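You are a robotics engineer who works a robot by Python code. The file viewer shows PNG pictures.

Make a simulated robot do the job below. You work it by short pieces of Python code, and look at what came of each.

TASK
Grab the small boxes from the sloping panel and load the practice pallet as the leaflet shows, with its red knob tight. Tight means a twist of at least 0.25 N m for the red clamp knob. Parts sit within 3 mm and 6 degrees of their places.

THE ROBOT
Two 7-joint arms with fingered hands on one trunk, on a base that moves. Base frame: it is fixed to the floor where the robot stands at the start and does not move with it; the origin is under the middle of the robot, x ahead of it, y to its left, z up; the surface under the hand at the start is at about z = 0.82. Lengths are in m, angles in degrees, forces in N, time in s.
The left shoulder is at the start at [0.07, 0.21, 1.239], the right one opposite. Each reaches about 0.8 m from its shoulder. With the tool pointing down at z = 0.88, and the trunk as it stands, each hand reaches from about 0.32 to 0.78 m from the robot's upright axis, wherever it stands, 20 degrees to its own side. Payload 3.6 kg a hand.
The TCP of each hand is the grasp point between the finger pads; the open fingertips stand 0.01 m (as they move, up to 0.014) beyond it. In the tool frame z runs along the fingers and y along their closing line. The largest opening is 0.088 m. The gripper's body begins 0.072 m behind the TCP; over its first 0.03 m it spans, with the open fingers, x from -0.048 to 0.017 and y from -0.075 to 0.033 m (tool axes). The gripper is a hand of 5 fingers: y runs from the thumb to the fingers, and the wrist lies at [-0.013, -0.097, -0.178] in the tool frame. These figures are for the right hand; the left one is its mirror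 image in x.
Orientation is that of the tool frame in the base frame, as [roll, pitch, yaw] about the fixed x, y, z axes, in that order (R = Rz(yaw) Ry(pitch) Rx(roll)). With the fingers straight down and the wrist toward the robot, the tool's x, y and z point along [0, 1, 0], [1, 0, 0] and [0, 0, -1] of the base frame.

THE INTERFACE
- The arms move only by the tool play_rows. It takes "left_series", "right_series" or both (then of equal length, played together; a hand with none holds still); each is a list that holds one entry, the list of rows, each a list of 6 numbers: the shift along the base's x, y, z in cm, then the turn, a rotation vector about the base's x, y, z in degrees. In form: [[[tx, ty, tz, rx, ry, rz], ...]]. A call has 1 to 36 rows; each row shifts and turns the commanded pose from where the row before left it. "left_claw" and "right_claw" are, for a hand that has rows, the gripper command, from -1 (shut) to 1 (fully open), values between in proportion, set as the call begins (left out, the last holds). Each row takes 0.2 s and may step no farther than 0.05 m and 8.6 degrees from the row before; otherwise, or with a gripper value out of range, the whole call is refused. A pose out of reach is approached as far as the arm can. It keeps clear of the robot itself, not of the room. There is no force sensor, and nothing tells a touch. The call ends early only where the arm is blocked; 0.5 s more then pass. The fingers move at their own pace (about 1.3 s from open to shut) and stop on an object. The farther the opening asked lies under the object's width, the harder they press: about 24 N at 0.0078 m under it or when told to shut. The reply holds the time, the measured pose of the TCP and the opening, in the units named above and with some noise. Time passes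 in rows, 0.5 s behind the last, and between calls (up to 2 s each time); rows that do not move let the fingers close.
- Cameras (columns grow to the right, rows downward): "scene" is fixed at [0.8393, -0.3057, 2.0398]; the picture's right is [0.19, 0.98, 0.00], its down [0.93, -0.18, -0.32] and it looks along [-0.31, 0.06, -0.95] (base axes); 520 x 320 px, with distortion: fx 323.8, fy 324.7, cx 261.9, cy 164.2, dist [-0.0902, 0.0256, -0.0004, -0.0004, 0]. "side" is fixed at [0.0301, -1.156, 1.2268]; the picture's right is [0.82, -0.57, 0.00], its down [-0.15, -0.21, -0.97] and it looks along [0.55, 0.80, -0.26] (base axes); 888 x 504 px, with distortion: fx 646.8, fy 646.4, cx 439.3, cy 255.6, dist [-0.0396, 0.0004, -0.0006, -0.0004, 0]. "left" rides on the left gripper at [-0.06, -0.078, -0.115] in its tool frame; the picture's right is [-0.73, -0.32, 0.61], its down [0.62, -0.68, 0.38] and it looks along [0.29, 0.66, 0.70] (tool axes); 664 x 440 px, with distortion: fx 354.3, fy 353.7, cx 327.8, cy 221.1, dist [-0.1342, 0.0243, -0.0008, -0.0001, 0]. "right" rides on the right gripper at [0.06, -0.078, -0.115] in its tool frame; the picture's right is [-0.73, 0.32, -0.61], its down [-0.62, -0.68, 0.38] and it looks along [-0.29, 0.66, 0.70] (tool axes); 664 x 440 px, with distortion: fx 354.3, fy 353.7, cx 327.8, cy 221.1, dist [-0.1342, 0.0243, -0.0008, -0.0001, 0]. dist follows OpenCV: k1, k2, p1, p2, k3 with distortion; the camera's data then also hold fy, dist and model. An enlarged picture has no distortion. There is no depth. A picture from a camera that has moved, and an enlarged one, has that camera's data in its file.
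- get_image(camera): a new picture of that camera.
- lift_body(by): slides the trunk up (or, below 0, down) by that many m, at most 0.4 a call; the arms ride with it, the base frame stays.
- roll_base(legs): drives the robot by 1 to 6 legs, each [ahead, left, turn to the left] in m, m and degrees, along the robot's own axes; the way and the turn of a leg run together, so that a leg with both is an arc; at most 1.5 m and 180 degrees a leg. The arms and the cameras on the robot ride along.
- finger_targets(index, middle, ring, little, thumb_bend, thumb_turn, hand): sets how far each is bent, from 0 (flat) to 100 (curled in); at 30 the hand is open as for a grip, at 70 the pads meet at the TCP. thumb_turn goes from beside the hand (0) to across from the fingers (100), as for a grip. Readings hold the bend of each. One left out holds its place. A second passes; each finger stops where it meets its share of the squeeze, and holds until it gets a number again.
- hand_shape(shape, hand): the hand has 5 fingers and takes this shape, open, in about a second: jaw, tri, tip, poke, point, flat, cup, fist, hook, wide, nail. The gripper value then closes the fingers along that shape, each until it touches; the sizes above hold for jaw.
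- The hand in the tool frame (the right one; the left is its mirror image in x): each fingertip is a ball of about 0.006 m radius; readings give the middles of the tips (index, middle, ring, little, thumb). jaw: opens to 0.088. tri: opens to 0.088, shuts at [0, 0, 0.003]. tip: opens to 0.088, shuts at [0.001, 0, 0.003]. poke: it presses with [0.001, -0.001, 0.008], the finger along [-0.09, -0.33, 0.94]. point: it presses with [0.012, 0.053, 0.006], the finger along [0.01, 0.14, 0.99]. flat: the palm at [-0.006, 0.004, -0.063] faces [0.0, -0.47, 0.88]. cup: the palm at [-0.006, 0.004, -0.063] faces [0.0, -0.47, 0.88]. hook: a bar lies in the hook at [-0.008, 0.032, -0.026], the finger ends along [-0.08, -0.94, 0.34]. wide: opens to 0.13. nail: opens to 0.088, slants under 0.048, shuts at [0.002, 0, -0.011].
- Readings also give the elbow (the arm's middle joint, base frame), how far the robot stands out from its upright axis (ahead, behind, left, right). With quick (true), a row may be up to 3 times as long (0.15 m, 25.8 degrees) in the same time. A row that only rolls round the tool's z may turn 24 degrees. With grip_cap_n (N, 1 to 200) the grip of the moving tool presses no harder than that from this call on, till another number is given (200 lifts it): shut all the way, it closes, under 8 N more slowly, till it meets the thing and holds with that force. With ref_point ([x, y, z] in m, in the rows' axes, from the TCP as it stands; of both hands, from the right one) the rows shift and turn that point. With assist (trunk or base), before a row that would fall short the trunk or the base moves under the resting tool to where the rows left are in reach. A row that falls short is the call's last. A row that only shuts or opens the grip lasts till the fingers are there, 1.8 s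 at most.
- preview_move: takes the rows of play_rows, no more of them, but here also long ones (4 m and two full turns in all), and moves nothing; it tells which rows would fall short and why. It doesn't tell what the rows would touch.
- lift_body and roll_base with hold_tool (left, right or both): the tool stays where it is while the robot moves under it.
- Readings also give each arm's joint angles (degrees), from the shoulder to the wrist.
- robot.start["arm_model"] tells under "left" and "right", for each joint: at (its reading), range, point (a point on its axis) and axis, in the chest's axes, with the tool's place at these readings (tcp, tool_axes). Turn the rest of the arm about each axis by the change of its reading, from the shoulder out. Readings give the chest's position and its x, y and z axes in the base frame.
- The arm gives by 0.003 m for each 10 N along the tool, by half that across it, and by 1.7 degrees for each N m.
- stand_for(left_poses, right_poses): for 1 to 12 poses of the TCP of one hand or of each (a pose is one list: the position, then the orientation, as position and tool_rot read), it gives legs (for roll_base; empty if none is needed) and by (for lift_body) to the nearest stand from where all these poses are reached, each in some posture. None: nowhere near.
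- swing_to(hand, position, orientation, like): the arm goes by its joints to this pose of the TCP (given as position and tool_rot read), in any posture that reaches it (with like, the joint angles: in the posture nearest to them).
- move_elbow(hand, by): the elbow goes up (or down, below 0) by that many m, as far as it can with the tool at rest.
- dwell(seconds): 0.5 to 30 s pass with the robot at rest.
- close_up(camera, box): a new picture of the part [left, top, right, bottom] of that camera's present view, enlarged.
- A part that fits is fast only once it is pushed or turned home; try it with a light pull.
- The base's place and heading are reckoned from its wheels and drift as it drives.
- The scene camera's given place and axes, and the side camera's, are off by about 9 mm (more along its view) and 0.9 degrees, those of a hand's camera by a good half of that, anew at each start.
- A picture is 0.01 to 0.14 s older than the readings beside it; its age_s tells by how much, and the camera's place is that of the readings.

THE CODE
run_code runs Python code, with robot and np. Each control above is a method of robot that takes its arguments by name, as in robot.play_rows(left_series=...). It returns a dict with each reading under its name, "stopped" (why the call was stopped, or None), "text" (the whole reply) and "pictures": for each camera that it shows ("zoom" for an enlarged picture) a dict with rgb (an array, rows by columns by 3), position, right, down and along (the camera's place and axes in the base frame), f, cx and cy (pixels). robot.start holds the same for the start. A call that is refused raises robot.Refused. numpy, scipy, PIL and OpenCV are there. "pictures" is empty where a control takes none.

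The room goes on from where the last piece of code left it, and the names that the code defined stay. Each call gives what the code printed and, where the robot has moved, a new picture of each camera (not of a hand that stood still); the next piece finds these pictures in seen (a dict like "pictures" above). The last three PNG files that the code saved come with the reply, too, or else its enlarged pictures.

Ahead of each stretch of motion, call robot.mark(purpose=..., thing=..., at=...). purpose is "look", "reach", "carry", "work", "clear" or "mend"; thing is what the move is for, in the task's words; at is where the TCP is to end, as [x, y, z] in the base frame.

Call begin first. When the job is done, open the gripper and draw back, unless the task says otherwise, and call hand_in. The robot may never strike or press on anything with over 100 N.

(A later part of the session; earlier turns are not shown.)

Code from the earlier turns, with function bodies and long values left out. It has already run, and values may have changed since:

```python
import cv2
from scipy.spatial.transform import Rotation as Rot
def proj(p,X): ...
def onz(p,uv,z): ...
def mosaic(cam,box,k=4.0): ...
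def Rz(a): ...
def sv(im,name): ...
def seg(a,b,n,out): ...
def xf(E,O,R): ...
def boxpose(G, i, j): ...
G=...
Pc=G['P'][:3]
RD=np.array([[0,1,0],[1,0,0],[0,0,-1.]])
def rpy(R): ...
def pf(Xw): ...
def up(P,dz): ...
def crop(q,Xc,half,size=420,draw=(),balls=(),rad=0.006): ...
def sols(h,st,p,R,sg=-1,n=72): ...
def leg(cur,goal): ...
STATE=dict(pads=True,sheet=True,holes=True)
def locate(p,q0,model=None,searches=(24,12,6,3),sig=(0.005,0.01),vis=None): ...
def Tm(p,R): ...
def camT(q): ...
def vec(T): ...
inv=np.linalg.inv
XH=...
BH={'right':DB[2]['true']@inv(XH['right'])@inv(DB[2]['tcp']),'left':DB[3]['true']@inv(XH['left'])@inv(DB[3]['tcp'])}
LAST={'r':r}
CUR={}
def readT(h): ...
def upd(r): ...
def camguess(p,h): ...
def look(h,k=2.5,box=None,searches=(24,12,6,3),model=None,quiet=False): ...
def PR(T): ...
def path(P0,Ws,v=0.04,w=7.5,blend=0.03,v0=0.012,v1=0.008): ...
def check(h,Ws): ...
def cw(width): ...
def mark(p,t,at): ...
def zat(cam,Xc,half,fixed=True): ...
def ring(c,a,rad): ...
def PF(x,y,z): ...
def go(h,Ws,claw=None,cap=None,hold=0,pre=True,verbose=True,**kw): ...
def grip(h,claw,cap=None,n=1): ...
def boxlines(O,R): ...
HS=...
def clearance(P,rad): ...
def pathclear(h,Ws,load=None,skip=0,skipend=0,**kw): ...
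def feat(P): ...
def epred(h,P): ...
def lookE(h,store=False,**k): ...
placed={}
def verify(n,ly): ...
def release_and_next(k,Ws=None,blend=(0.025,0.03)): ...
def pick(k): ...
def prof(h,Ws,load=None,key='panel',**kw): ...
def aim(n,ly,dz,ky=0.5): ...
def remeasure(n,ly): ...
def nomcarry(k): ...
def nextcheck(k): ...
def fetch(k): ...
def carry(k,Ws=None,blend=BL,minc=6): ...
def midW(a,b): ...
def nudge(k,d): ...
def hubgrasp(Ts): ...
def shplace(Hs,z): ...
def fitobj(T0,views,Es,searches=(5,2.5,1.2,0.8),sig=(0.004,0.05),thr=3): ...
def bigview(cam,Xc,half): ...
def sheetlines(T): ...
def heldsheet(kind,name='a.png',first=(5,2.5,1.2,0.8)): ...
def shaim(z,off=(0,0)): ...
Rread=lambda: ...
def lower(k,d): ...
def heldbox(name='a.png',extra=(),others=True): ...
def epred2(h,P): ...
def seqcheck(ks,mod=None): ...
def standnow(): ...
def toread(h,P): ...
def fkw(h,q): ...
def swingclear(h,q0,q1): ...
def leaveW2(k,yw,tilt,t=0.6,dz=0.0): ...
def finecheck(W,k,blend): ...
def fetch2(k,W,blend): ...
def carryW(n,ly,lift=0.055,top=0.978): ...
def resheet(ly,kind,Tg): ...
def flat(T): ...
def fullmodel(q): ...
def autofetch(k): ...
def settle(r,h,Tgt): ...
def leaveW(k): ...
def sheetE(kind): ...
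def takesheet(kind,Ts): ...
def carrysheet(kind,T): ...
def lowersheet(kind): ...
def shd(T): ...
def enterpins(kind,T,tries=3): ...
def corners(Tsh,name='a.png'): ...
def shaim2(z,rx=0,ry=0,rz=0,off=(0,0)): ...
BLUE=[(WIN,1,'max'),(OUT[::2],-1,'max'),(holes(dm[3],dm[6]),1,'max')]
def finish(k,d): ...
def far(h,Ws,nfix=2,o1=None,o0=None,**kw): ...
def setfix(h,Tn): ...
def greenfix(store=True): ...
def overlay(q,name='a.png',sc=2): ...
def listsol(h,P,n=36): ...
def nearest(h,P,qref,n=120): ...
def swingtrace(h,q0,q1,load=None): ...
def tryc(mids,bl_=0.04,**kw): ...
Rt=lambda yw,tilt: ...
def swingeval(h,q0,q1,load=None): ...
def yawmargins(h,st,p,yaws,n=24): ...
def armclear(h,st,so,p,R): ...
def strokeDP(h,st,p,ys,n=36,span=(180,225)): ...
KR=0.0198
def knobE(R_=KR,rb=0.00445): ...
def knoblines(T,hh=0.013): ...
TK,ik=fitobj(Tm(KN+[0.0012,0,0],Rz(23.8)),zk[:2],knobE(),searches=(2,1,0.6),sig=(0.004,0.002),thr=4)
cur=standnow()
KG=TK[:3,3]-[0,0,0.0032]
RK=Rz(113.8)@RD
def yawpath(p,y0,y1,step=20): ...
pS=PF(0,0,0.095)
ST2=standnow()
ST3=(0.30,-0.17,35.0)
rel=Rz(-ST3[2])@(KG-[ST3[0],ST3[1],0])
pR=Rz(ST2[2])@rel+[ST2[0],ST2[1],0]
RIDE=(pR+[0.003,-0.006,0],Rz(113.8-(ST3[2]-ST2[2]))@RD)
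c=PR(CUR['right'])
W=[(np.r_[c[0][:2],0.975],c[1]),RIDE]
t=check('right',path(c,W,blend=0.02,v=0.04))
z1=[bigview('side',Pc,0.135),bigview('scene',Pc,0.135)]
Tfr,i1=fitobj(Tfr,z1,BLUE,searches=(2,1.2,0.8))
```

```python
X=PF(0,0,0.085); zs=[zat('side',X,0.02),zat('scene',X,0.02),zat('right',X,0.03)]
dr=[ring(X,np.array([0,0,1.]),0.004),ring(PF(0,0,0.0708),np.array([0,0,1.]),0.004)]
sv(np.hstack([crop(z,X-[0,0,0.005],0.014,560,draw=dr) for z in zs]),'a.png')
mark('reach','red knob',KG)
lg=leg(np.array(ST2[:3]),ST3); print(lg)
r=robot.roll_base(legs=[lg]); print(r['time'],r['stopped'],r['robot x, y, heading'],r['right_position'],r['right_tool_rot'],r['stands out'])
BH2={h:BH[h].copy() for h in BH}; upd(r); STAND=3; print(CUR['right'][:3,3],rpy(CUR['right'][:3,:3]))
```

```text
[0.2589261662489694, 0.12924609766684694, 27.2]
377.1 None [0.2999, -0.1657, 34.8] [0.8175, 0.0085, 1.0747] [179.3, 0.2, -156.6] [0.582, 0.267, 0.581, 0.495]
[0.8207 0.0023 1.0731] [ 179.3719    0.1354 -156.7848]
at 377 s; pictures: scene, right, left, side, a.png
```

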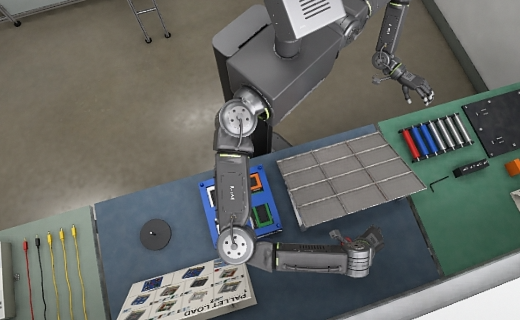

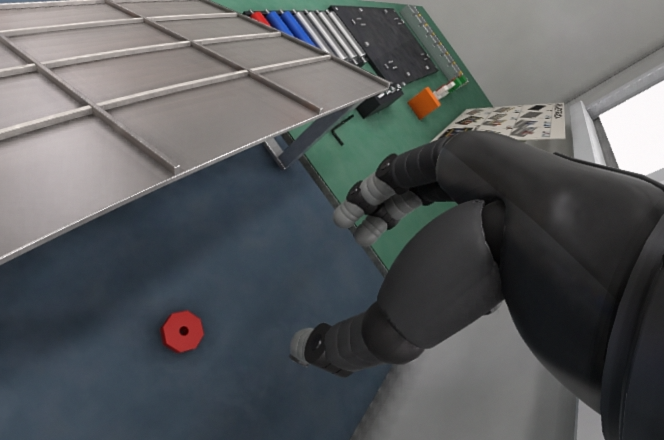

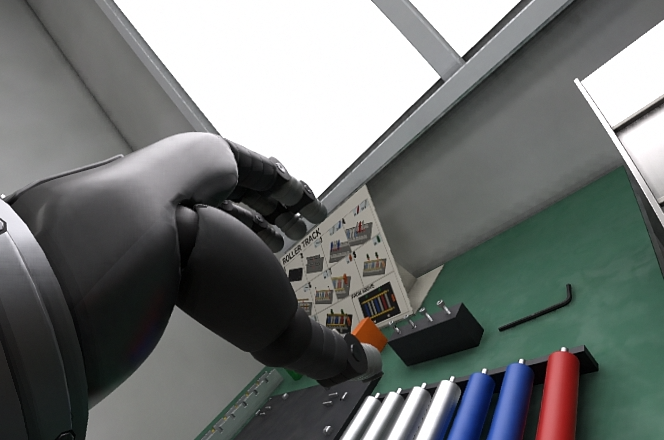

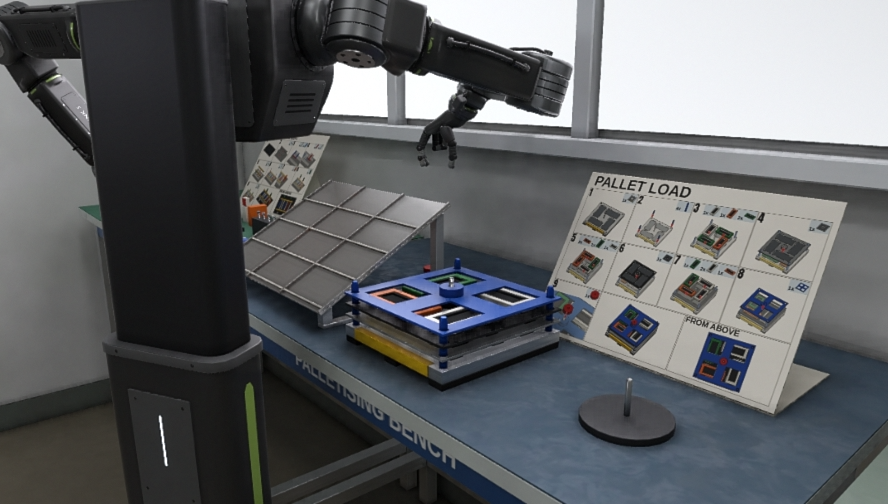

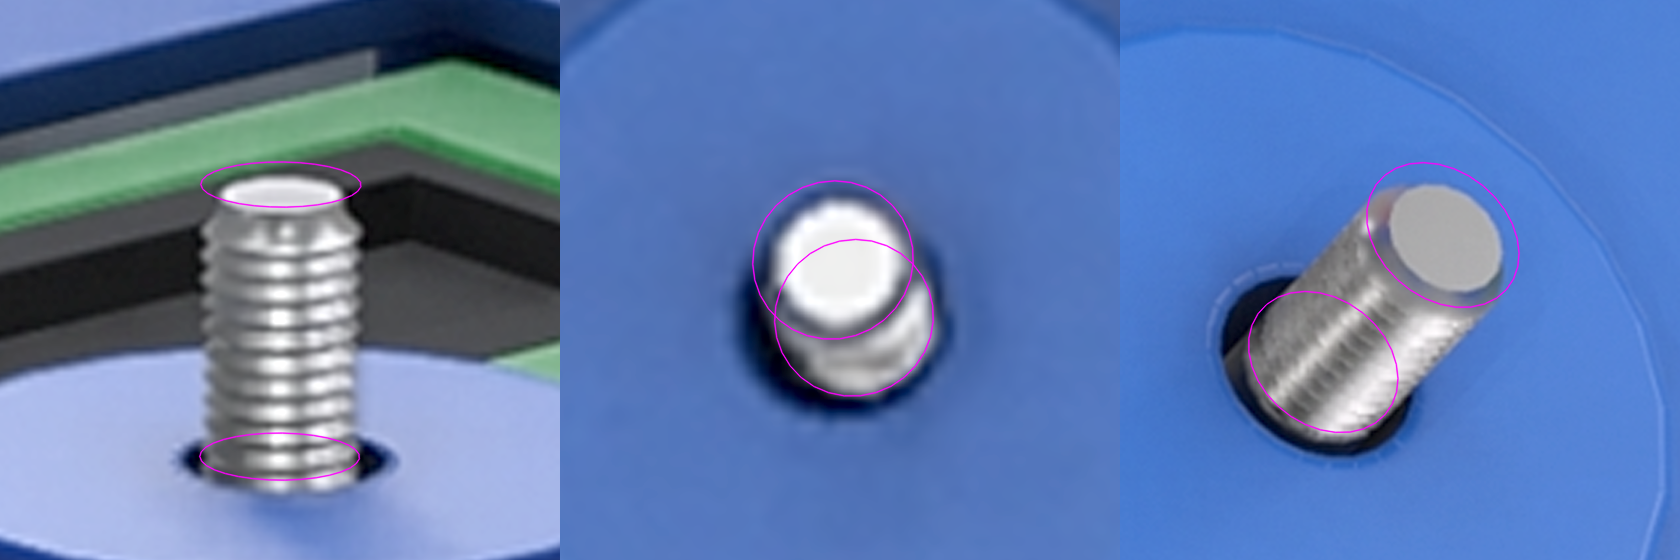

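```python
def redblob(q,guess,rad):
    a=q['rgb'].astype(np.float32); m=((a[...,0]-a[...,1])>45)&(a[...,0]>1.6*a[...,2]); yy,xx=np.nonzero(m); k=np.hypot(xx-guess[0],yy-guess[1])<rad
    return np.array([xx[k].mean(),yy[k].mean()])
p=mosaic('right',[0,20,420,440],2.5); q0=camguess(p,'right')
cm=TK[:3,3]-[0,0,0.004]; uv=redblob(q0,proj(q0,cm)[0],200); print(uv,proj(q0,cm))
dX=cm-onz(q0,uv,cm[2]); print(dX*1000)
CUR['right']=Tm(CUR['right'][:3,3]+dX,CUR['right'][:3,:3]); q0=camguess(p,'right')
KM=[(xf(E,*PR(TK)),sg,mode) for E,sg,mode in knobE()]
PTOP=seg((0.7458,-0.1497,1.017),(0.7052,0.286,1.017),40,(1,0,0.3))
q=locate(p,q0,KM,searches=(6,3,2),sig=(0.004,0.006)); print(q['inl'],q['c']*1000)
im=q['rgb'].copy()
for Pl in knoblines(TK)[:1]+[PTOP[:,:3]]+[boxlines(*boxpose(G,3,j))[1] for j in(1,2)]: cv2.polylines(im,[(proj(q,Pl)*16).astype(np.int32)],True,(255,0,255),1,cv2.LINE_AA,4)
Tn=camT(q)@inv(XH['right']); print(Tn[:3,3],rpy(Tn[:3,:3]),(Tn[:3,3]-readT('right')[:3,3])*1000)
tips=np.array(LAST['r']['right_fingertips'])@Tn[:3,:3].T+Tn[:3,3]
sv(im,'a.png'); sv(crop(zat('side',Tn[:3,3],0.07),Tn[:3,3],0.07,500,balls=tips),'b.png')
```

```text
[602.7316 887.04  ] [[605.7183 891.9047]]
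[ 2.0813 -0.045   0.    ]
(64, 64) [-0.0782 -0.1005 -1.7641 -0.0918  0.3291 -0.631 ]
[0.8227 0.001  1.0744] [ 179.3745    0.1739 -156.7706] [ 5.1785 -7.5065 -0.3441]
at 377 s; pictures: a.png, b.png
```

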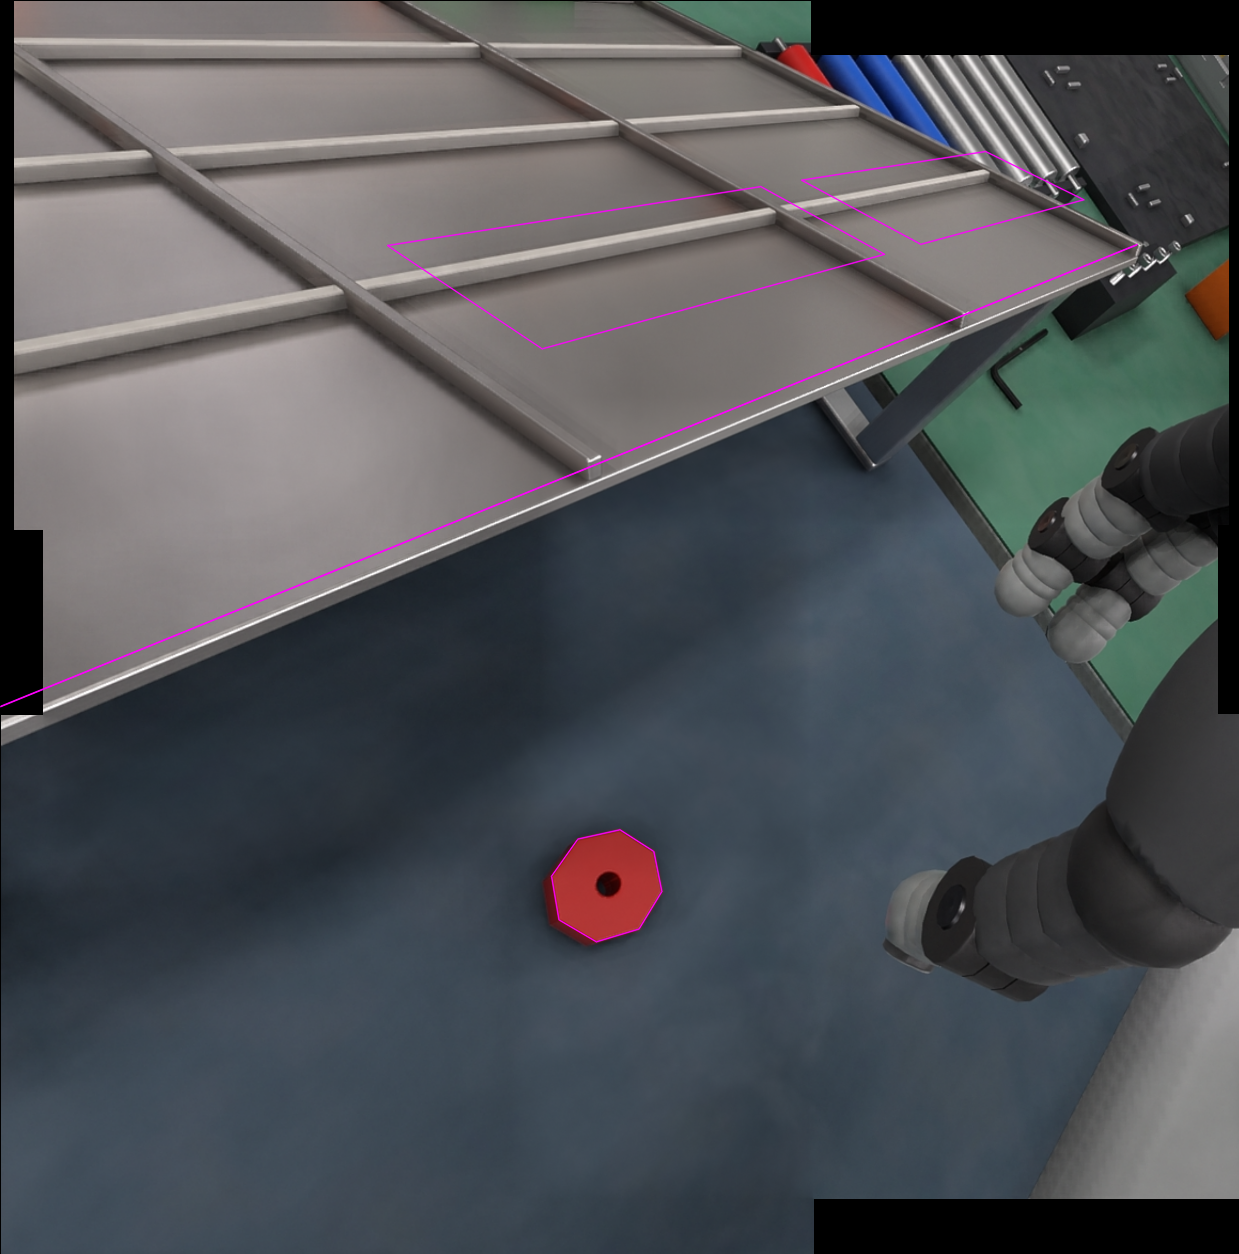

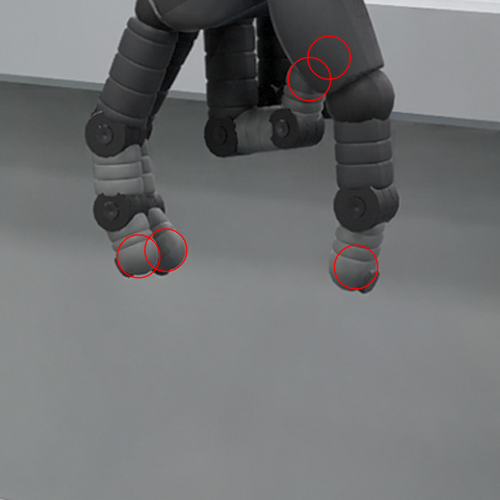

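```python
setfix('right',Tn)
def armnow(h):
    q=np.array(LAST['r'][h+'_joint angles']); p,R,Ps=fkw(h,q); e=CUR[h][:3,3]-p; Ps=Ps+e; Hs=HS*([1,1,1,1] if h=='left' else [-1,1,1,1])
    A=np.vstack([Ps[3]+(Ps[5]-Ps[3])*u for u in np.linspace(0,1,9)]); ra=np.linspace(.065,.05,9)
    f=lambda P,r_:{k_:int(v_*1000) for k_,v_ in clearance(P,r_).items()}
    return f(A,ra),f(Hs[:,:3]@CUR[h][:3,:3].T+CUR[h][:3,3],Hs[:,3]),Ps[3].round(3)
W=[(KG+[0.010,0,0.13],RK),(KG+[0.006,0,0.06],RK)]
print(pathclear('right',W)); print(check('right',path(PR(CUR['right']),W)+[(KG,RK)]))
go('right',W,v=0.035,v0=0.01,v1=0.008); print(armnow('right'))
def knobfix(model=None,searches=(12,6,3,2),sig=(0.004,0.003)):
    z=zat('right',TK[:3,3],0.04); q=locate(z,z,KM,searches=searches,sig=sig); Tn=camT(q)@inv(XH['right'])
    print('knobfix',q['inl'],np.round((Tn[:3,3]-CUR['right'][:3,3])*1000,1),np.round(Rot.from_matrix(Tn[:3,:3]@CUR['right'][:3,:3].T).as_rotvec(degrees=True),2))
    sv(crop(q,TK[:3,3],0.04,500,draw=knoblines(TK)[::2]),'a.png'); return Tn
Tn=knobfix(searches=(30,15,6,3))
```

```text
{'panel': 33, 'stud': 305, 'pins': 160, 'leaf': 241}
every row is in reach
go right 9 rows t 379.4 stop None err mm [ 2.3  3.  -1.4] [-0.2  0.2 -0.1] w 0.0529 q [52, 36, -72, 71, 96, -52, -61]
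({'panel': 61, 'stud': 197, 'pins': 157, 'leaf': 116}, {'panel': 33, 'stud': 305, 'pins': 160, 'leaf': 241}, array([ 0.747, -0.319,  1.162]))
knobfix (49, 64) [ 2.4  2.9 -0.8] [-0.01 -0.04 -0.02]
at 379 s; pictures: scene, right, left, side, a.png
```

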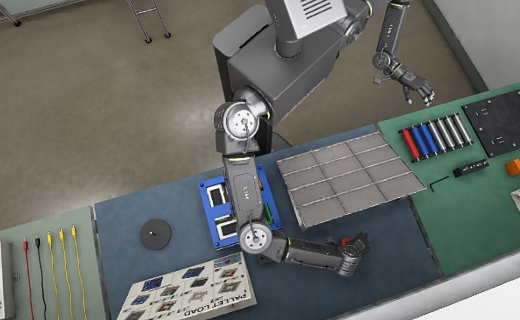

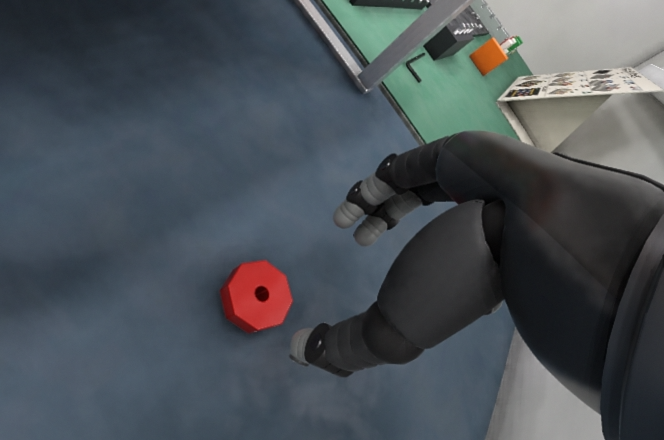

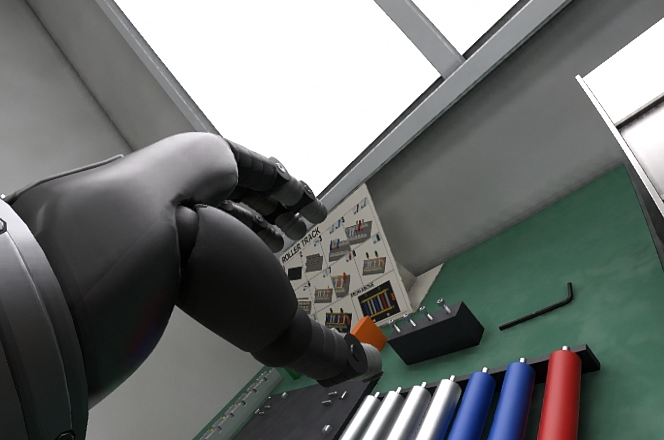

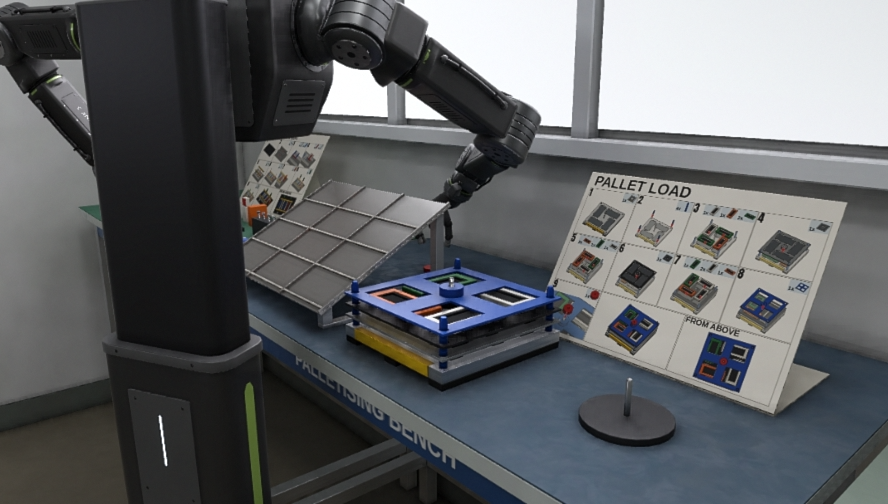

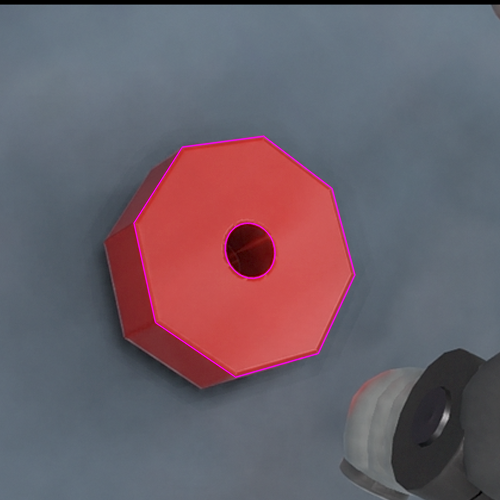

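```python
setfix('right',Tn); gk=(KG-RK@[0.0003,0,0],RK)
go('right',[up(gk,0.022),gk],v=0.018,v0=0.008,v1=0.005,blend=0.008); print(armnow('right'))
Tn=knobfix(searches=(25,12,6,3)); e=RK.T@(Tn[:3,3]-gk[0])*1000; print('offset in tool',e)
if np.abs(e[:2]).max()<2.2 and abs(e[2])<1.8:
    setfix('right',Tn); grip('right',cw(0.025))
    z=zat('right',TK[:3,3],0.035); Tk2,ik=fitobj(TK,[z],knobE(),searches=(3,1.5,0.8),sig=(0.002,0.03)); HK={'T':inv(CUR['right'])@Tk2}; print(np.round(vec(inv(TK)@Tk2),2),ik,HK['T'][:3,3]*1000)
    sv(crop(z,TK[:3,3],0.04,600,draw=knoblines(Tk2)[::2]),'a.png')
```

```text
go right 6 rows t 381.1 stop None err mm [-2.   0.3 -0.2] [-0.2  0.1  0.1] w 0.0529 q [47, 32, -71, 63, 97, -49, -68]
({'panel': 23, 'stud': 168, 'pins': 115, 'leaf': 120}, {'panel': 54, 'stud': 293, 'pins': 137, 'leaf': 242}, array([ 0.733, -0.301,  1.133]))
knobfix (41, 53) [-2.4  0.9  0.1] [-0.05 -0.01  0.  ]
offset in tool [ 1.8462  1.8245 -0.1233]
grip right t 382.5 w 0.0275 tips [[6.9, 18.0, 2.2], [-7.7, 21.6, 3.4], [-21.0, -5.8, -51.3], [-30.0, -6.2, -56.2], [-0.3, -22.0, 1.6]]
[ 1.36  1.18  0.12 -0.08 -0.02 -2.01] [(36, 47)] [-2.9058 -0.6493 -3.1975]
at 383 s; pictures: scene, right, side, a.png
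```

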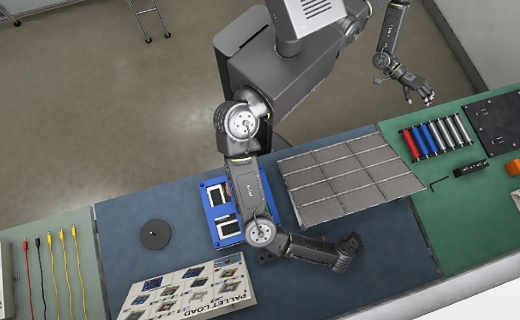

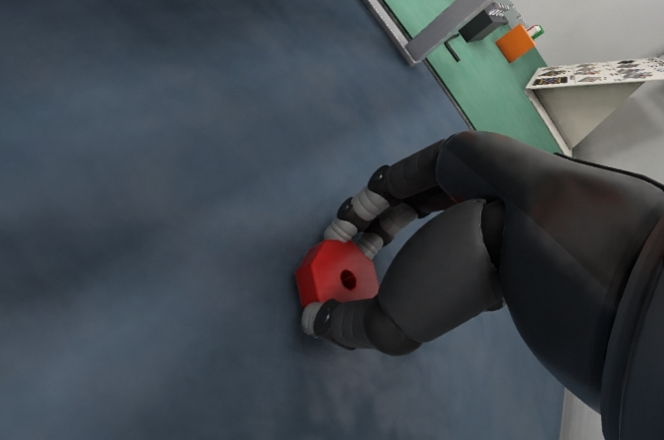

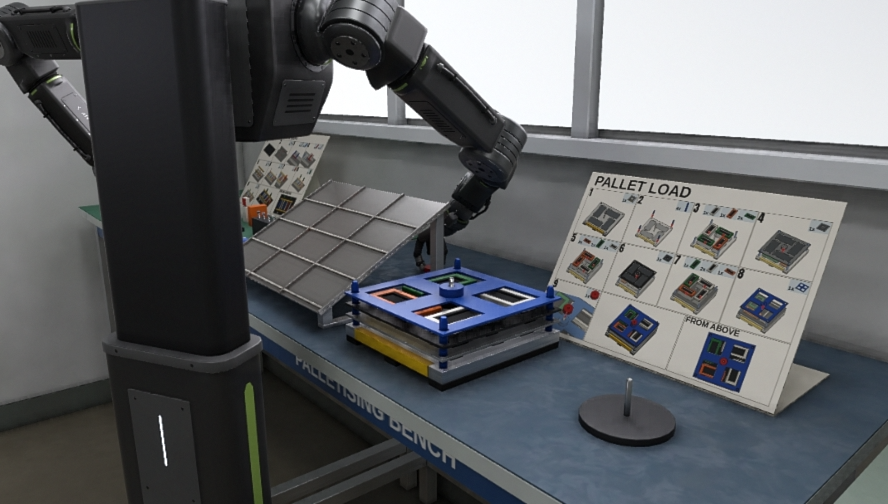

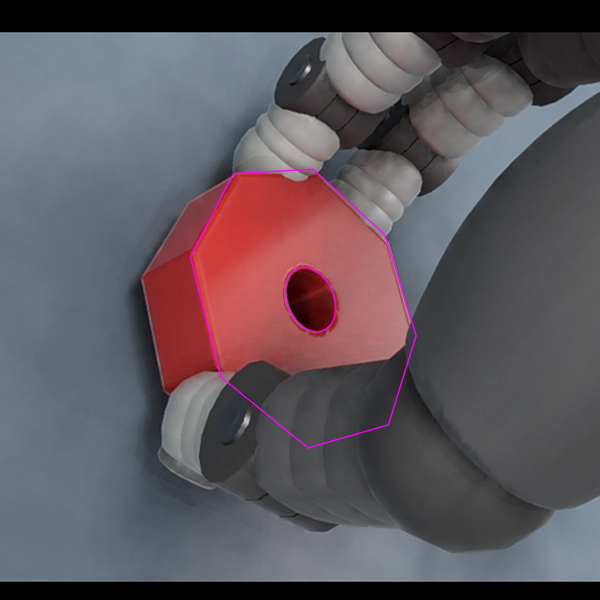

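```python
def heldknob(views=('right',),searches=(3,1.5,0.8),sig=(0.002,0.04),name='a.png'):
    T0=CUR['right']@HK['T']; zs=[zat(v,T0[:3,3],0.035) for v in views]
    T,ik=fitobj(T0,zs,knobE(),searches=searches,sig=sig); Hn=inv(CUR['right'])@T
    print('knob in hand',np.round(Hn[:3,3]*1000,2),'change',np.round(vec(inv(HK['T'])@Hn),2),ik); HK['T']=Hn
    sv(np.hstack([crop(z,T[:3,3],0.035,500,draw=knoblines(T,0.0115)[::2]) for z in zs]),name); return T,ik
mark('carry','red knob',PF(0,0,0.097))
c=PR(CUR['right']); go('right',[up(c,0.015)],v=0.006,v0=0.004,v1=0.006)
T,ik=heldknob(); assert ik[0][0]>25 and np.linalg.norm(HK['T'][:3,3]-[-0.003,0,-0.003])<0.004
W=[(c[0]+[0.008,0,0.07],RK),(c[0]+[0.010,0,0.14],RK),(np.r_[c[0][:2]+[0.004,0],1.078],RK)]; print(pathclear('right',W))
go('right',W,v=0.04,v0=0.012,v1=0.012); T,ik=heldknob()
```

```text
go right 3 rows t 383.8 stop None err mm [ 1.5 -1.3 -1.3] [-0.1  0.2 -0.1] w 0.0292 q [48, 33, -71, 66, 96, -49, -66]
knob in hand [-3.31 -0.87 -2.44] change [ 0.41 -0.21 -0.75  0.47  0.5  -1.16] [(36, 45)]
{'panel': 30, 'stud': 296, 'pins': 144, 'leaf': 242}
go right 9 rows t 386.1 stop None err mm [ 1.4 -0.2 -2.5] [-0.2  0.1 -0.1] w 0.0292 q [67, 46, -68, 92, 97, -66, -40]
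knob in hand [-3.34 -0.5  -2.44] change [ 0.02  0.37 -0.01 -0.37 -0.78 -0.67] [(33, 46)]
at 386 s; pictures: scene, right, side, a.png
```

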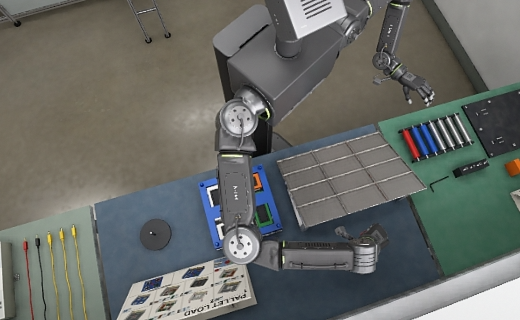

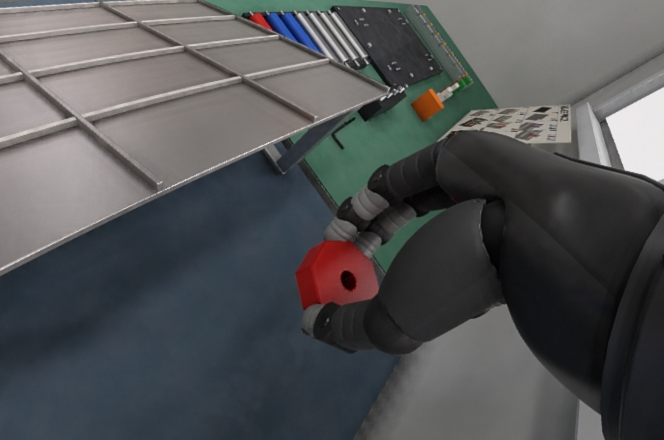

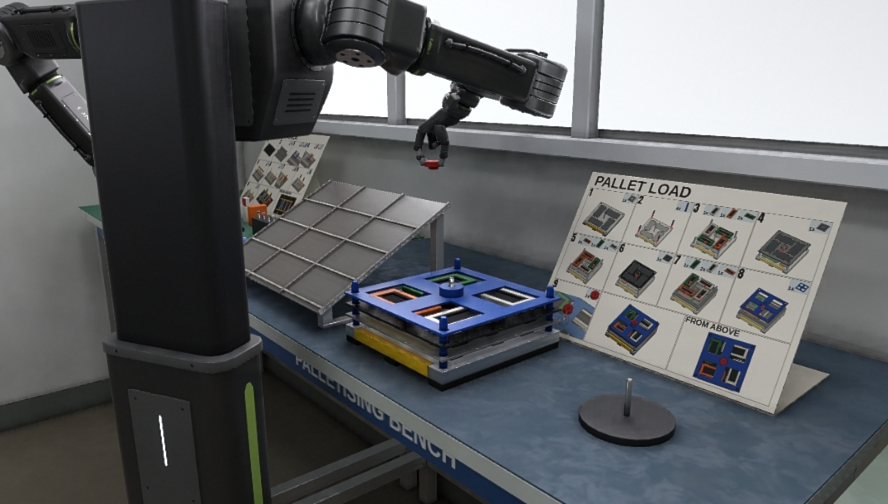

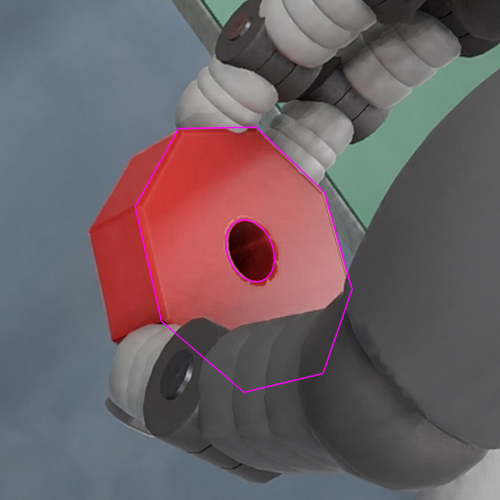

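```python
lg=leg(np.array(standnow()[:3]),ST2[:3]); print(lg)
r=robot.roll_base(legs=[lg]); print(r['time'],r['stopped'],r['robot x, y, heading'],r['right_position'],r['right_tool_rot'])
upd(r); STAND=4
CUR['right']=BH2['right']@readT('right')
q=look('right',searches=(40,20,10,5,3)); print((CUR['right'][:3,3]-readT('right')[:3,3])*1000, rpy(BH['right'][:3,:3])); overlay(q,'b.png')
T0=CUR['right']@HK['T']; z=zat('side',T0[:3,3],0.03); sv(crop(z,T0[:3,3],0.035,800,draw=knoblines(T0,0.0115))[150:650],'a.png')
```

```text
[-0.2601469608987032, -0.13376014805677902, -26.999999999999996]
388.9 None [0.1078, -0.3797, 7.9] [0.653, -0.4407, 1.0758] [-179.8, -0.2, 177.3]
look right (143, 183) shift [-3.13 -0.19  1.16  0.14 -0.06  0.21] sd [0.23 0.16 0.09]
[-1.3881 -5.8581  0.3841] [ 0.0489 -0.0255  0.0281]
at 389 s; pictures: scene, right, left, side, b.png, a.png
```

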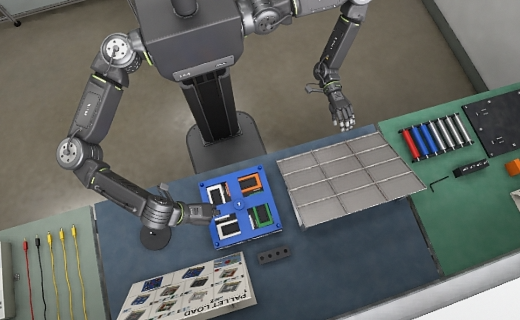

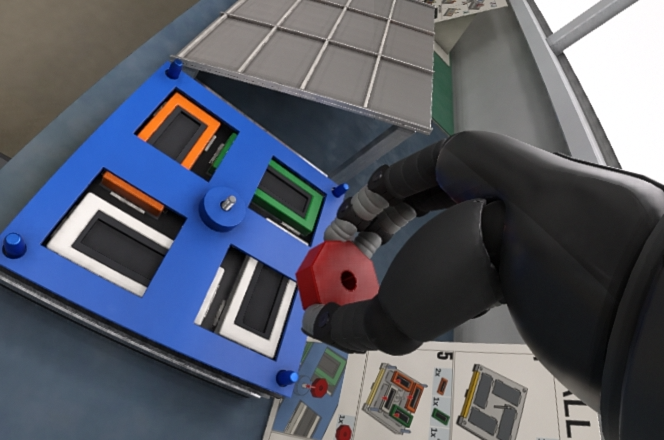

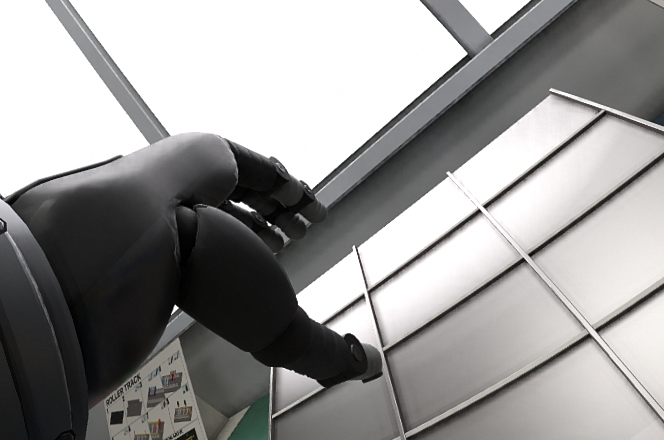

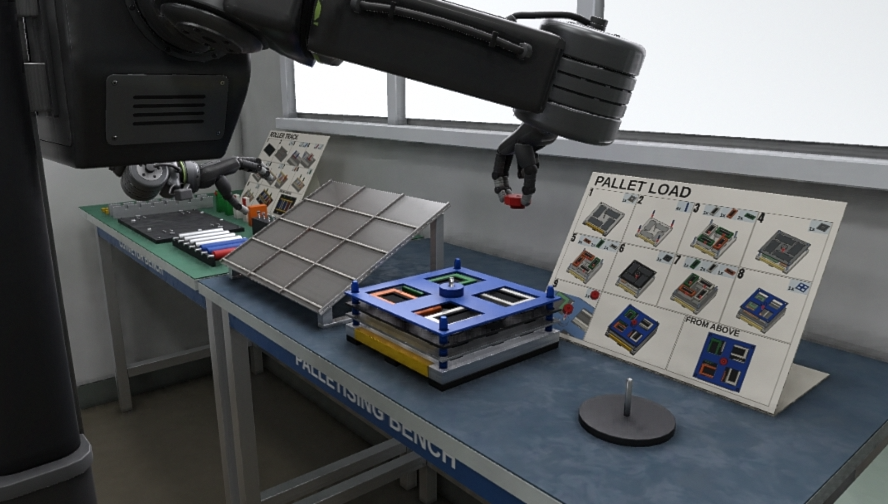

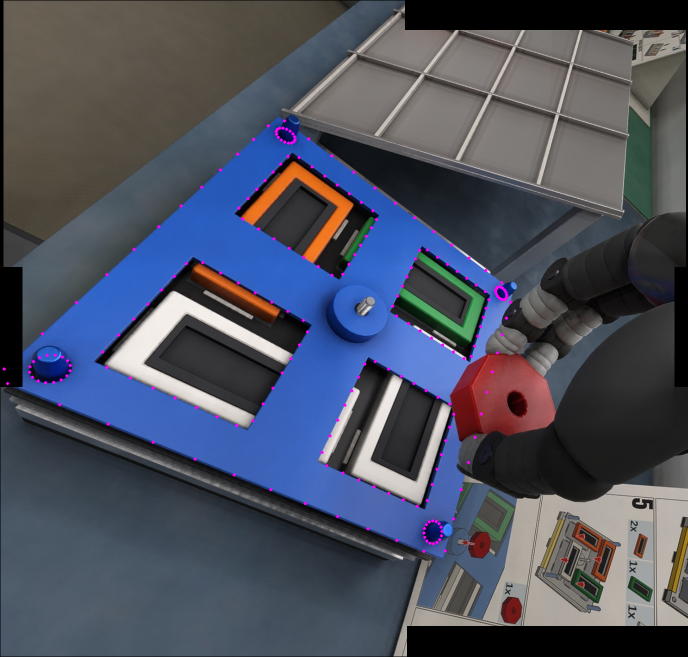

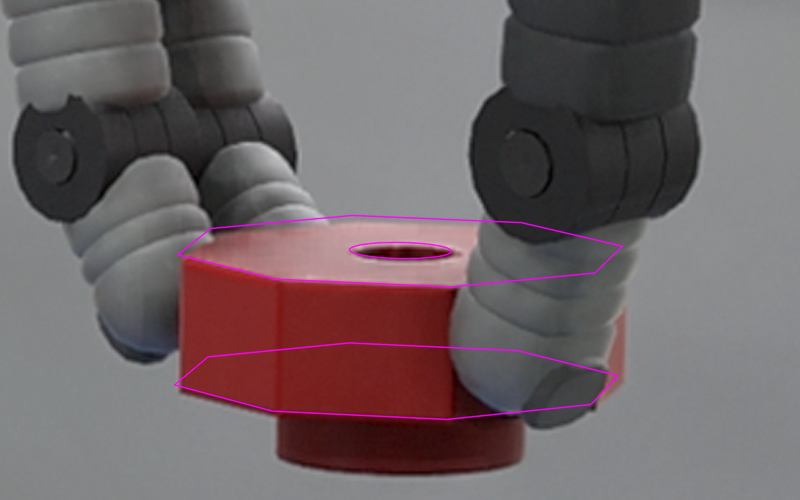

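```python
KH=0.0118; KC=0.0160; KRC=0.0108
def knobE2(q,T):
    v=T[:3,:3].T@(q['position']-T[:3,3]); L=list(knobE()); ap=KR*np.cos(np.pi/8)
    vis=[(Rz(45*k)@[1,0,0])@(v-Rz(45*k)@[ap,0,-0.006])/np.linalg.norm(v) for k in range(8)]
    bot=[xf(seg((ap,-0.0055,-KH),(ap,0.0055,-KH),5,(0,0,-1)),0,Rz(45*k)) for k in range(8) if vis[k]>0.12]
    ver=[xf(seg((KR,0,-0.002),(KR,0,-KH+0.002),6,(0,1,0)),0,Rz(45*k+22.5)) for k in range(8) if max(vis[k],vis[(k+1)%8])>0.12]
    if bot: L.append((np.vstack(bot),0,'r'))
    if ver: L.append((np.vstack(ver),0,'r'))
    return L
def knoblines2(T):
    a=np.radians(22.5+45*np.arange(8)); P=np.c_[KR*np.cos(a),KR*np.sin(a),np.zeros(8)]; f=lambda P:P@T[:3,:3].T+T[:3,3]
    return [f(P),f(P-[0,0,KH]),ring(T[:3,3],T[:3,2],0.00445),ring(T[:3,3]-KC*T[:3,2],T[:3,2],KRC)]
T0=CUR['right']@HK['T']; zs=[zat('right',T0[:3,3],0.035),zat('side',T0[:3,3],0.03)]
for vs in ([zs[0]],[zs[1]],zs):
    T,ik=fitobj(T0,vs,knobE2,searches=(2,1.2,0.7),sig=(0.002,0.05)); print(np.round(T[:3,3]*1000,2),np.round(rpy(T[:3,:3]),2),ik)
HK['T']=inv(CUR['right'])@T; print(HK['T'].round(4))
sv(np.hstack([crop(z,T[:3,3]-[0,0,0.005],0.03,600,draw=knoblines2(T)) for z in zs]),'a.png')
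def kaim(z,yaw,off=(0,0)):
    H=HK['T']; Rk=Rz(yaw)@RD@H[:3,:3]; Rk=Rz(np.degrees(np.arctan2(Rk[1,0],Rk[0,0])))
    return PR(Tm(PF(off[0],off[1],z),Rk)@inv(H))
for hi,lo in [(148,-32),(145,-35),(140,-40)]:
    Pl=path(PR(CUR['right']),[kaim(0.125,hi),kaim(0.106,hi)],v=0.04,w=10)+[kaim(0.098,y) for y in np.linspace(hi,lo,10)]+[kaim(0.098,y) for y in np.linspace(lo,hi,10)[1:]]
    print(hi,lo,len(Pl),check('right',Pl)[:170])
```

```text
[ 656.01 -446.46 1077.91] [-0.93  1.11 -7.3 ] [(46, 69)]
[ 655.29 -447.16 1078.32] [-1.27 -0.2  -6.6 ] [(65, 82)]
[ 655.77 -446.61 1078.19] [-1.21  0.07 -6.59] [(37, 69), (66, 85)]
[[-0.9977 -0.0684  0.0004 -0.0041]
 [-0.0684  0.9975  0.0184  0.0001]
 [-0.0017  0.0184 -0.9998 -0.002 ]
 [ 0.      0.      0.      1.    ]]
148 -32 29 every row is in reach
145 -35 29 every row is in reach
140 -40 28 every row is in reach
at 389 s; pictures: scene, side, a.png
```

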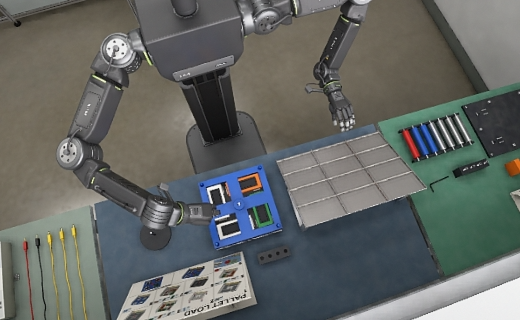

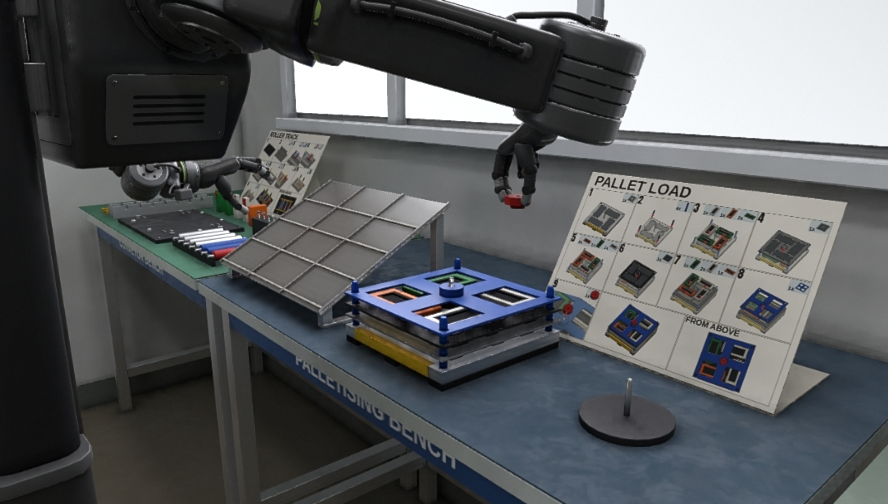

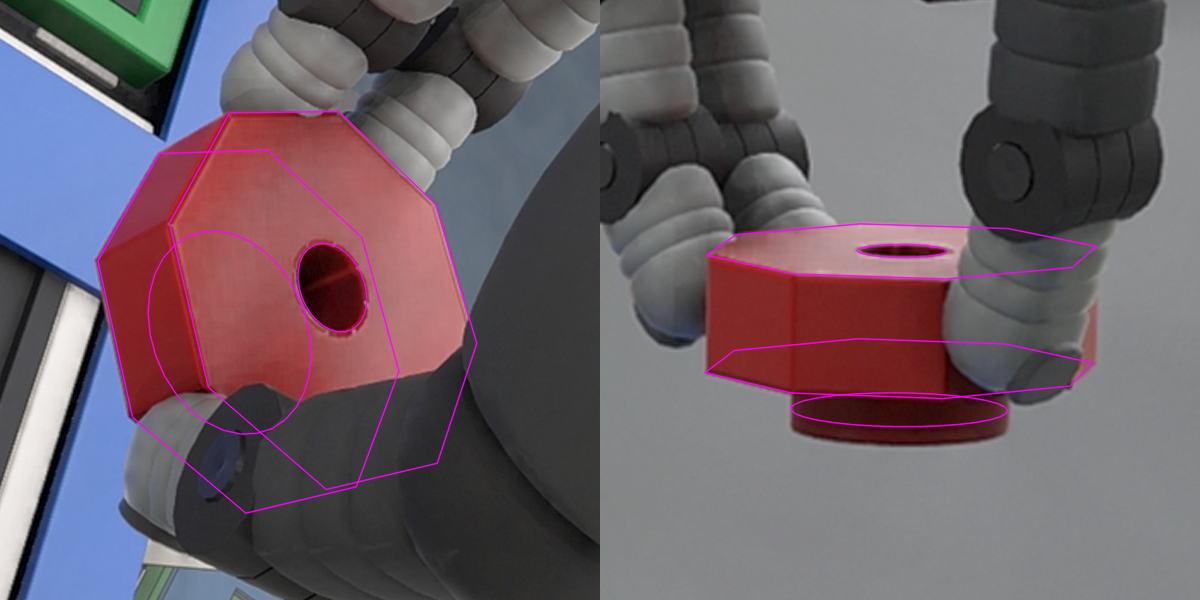

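```python
KC=0.0178; YH,YL=143,-37
def knobnow(name='a.png',views=('right','side'),searches=(2.5,1.2,0.7),ls=(16,8,3)):
    q=look('right',searches=ls); T0=CUR['right']@HK['T']; zs=[zat(v,T0[:3,3],0.035 if v=='right' else 0.03) for v in views]
    T,ik=fitobj(T0,zs,knobE2,searches=searches,sig=(0.002,0.04)); Hn=inv(CUR['right'])@T
    print('knob pf',np.round(pf(T[:3,3])*1000,2),'bottom',np.round(pf(T[:3,3]-KC*T[:3,2])*1000,2),'rpy',np.round(rpy(T[:3,:3]),2),'in-hand change',np.round(vec(inv(HK['T'])@Hn),2),ik); HK['T']=Hn
    st_=[ring(PF(0,0,0.0845),np.array([0,0,1.]),0.003)]
    sv(np.hstack([crop(z,T[:3,3]-[0,0,0.012],0.033,560,draw=knoblines2(T)+st_) for z in zs]),name); return T
W=[kaim(0.135,YH-8,(0,-0.008)),kaim(0.112,YH)]; print(pathclear('right',W))
mark('carry','red knob',kaim(0.100,YH)[0])
go('right',W,v=0.03,w=8,v0=0.01,v1=0.005,blend=0.015)
T=knobnow(ls=(30,15,6,3))
```

```text
{'panel': 131, 'stud': 31, 'pins': 111, 'leaf': 170}
go right 11 rows t 391.5 stop None err mm [-2.2  0.3  0.6] [-0.1  0.  -0.2] w 0.0291 q [74, 17, -96, 59, 121, -77, -101]
look right (96, 120) shift [-0.37 -0.66  1.26 -0.04 -0.04 -0.1 ] sd [0.1  0.09 0.04]
knob pf [ -0.5   -0.97 113.18] bottom [-0.65 -0.98 95.38] rpy [ 0.32  0.35 48.35] in-hand change [-0.3  -0.2  -0.08  0.38  0.35 -0.64] [(58, 76), (71, 86)]
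at 392 s; pictures: scene, right, side, a.png
```

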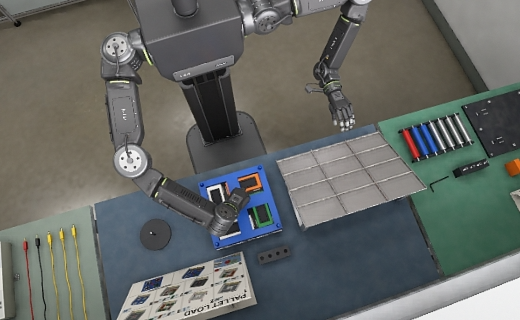

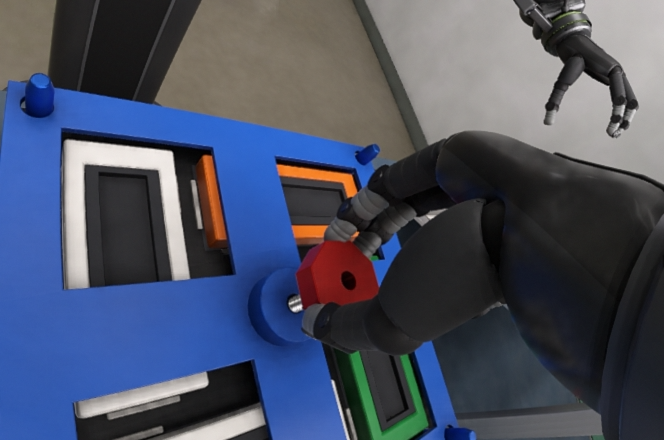

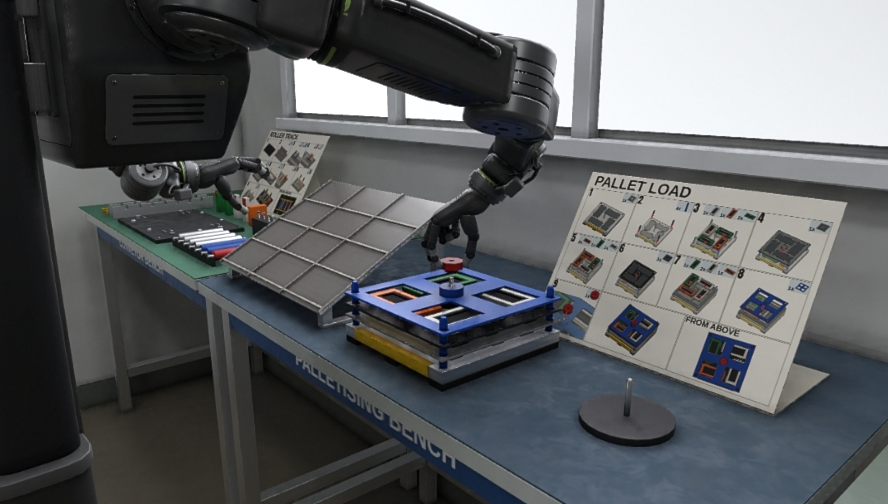

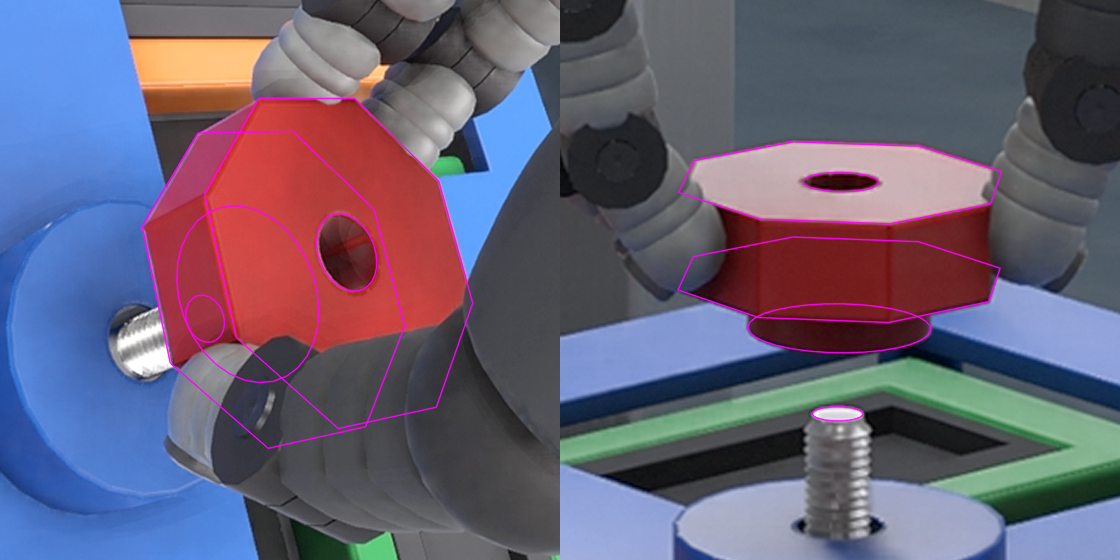

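```python
go('right',[kaim(0.108,YH),kaim(0.1042,YH)],v=0.003,v0=0.002,v1=0.0015,w=0.6,blend=0.001)
T=knobnow(ls=(6,3)); b_=pf(T[:3,3]-KC*T[:3,2])*1000
go('right',[kaim(0.1033,YH),kaim(0.0993,YH)],v=0.0015,v0=0.001,v1=0.001,w=0.6,blend=0.0003)
T=knobnow(ls=(8,4,3),name='b.png')
```

```text
go right 4 rows t 392.9 stop None err mm [ 0.  -0.4 -1.4] [ 0.2 -0.1 -0.1] w 0.0291 q [75, 16, -101, 58, 125, -74, -103]
look right (96, 123) shift [ 0.71  0.09 -0.13  0.19 -0.04 -0.14] sd [0.08 0.08 0.03]
knob pf [  0.72   0.13 103.95] bottom [ 0.71  0.22 86.15] rpy [ 0.25 -0.16 48.49] in-hand change [ 0.08  0.09 -0.13  0.15  0.    0.2 ] [(61, 74), (72, 89)]
go right 4 rows t 393.8 stop None err mm [-1.4  0.9  1.4] [-0.1  0.3  0.4] w 0.0291 q [75, 15, -101, 58, 125, -74, -103]
look right (91, 114) shift [-0.61  0.22  1.07 -0.26  0.26  0.38] sd [0.09 0.08 0.03]
knob pf [ -0.54   0.08 100.46] bottom [-0.5   0.04 82.66] rpy [-0.18  0.   48.64] in-hand change [-0.11 -0.19  0.12 -0.21 -0.37 -0.37] [(53, 75), (70, 84)]
at 394 s; pictures: scene, right, side, a.png, b.png
```

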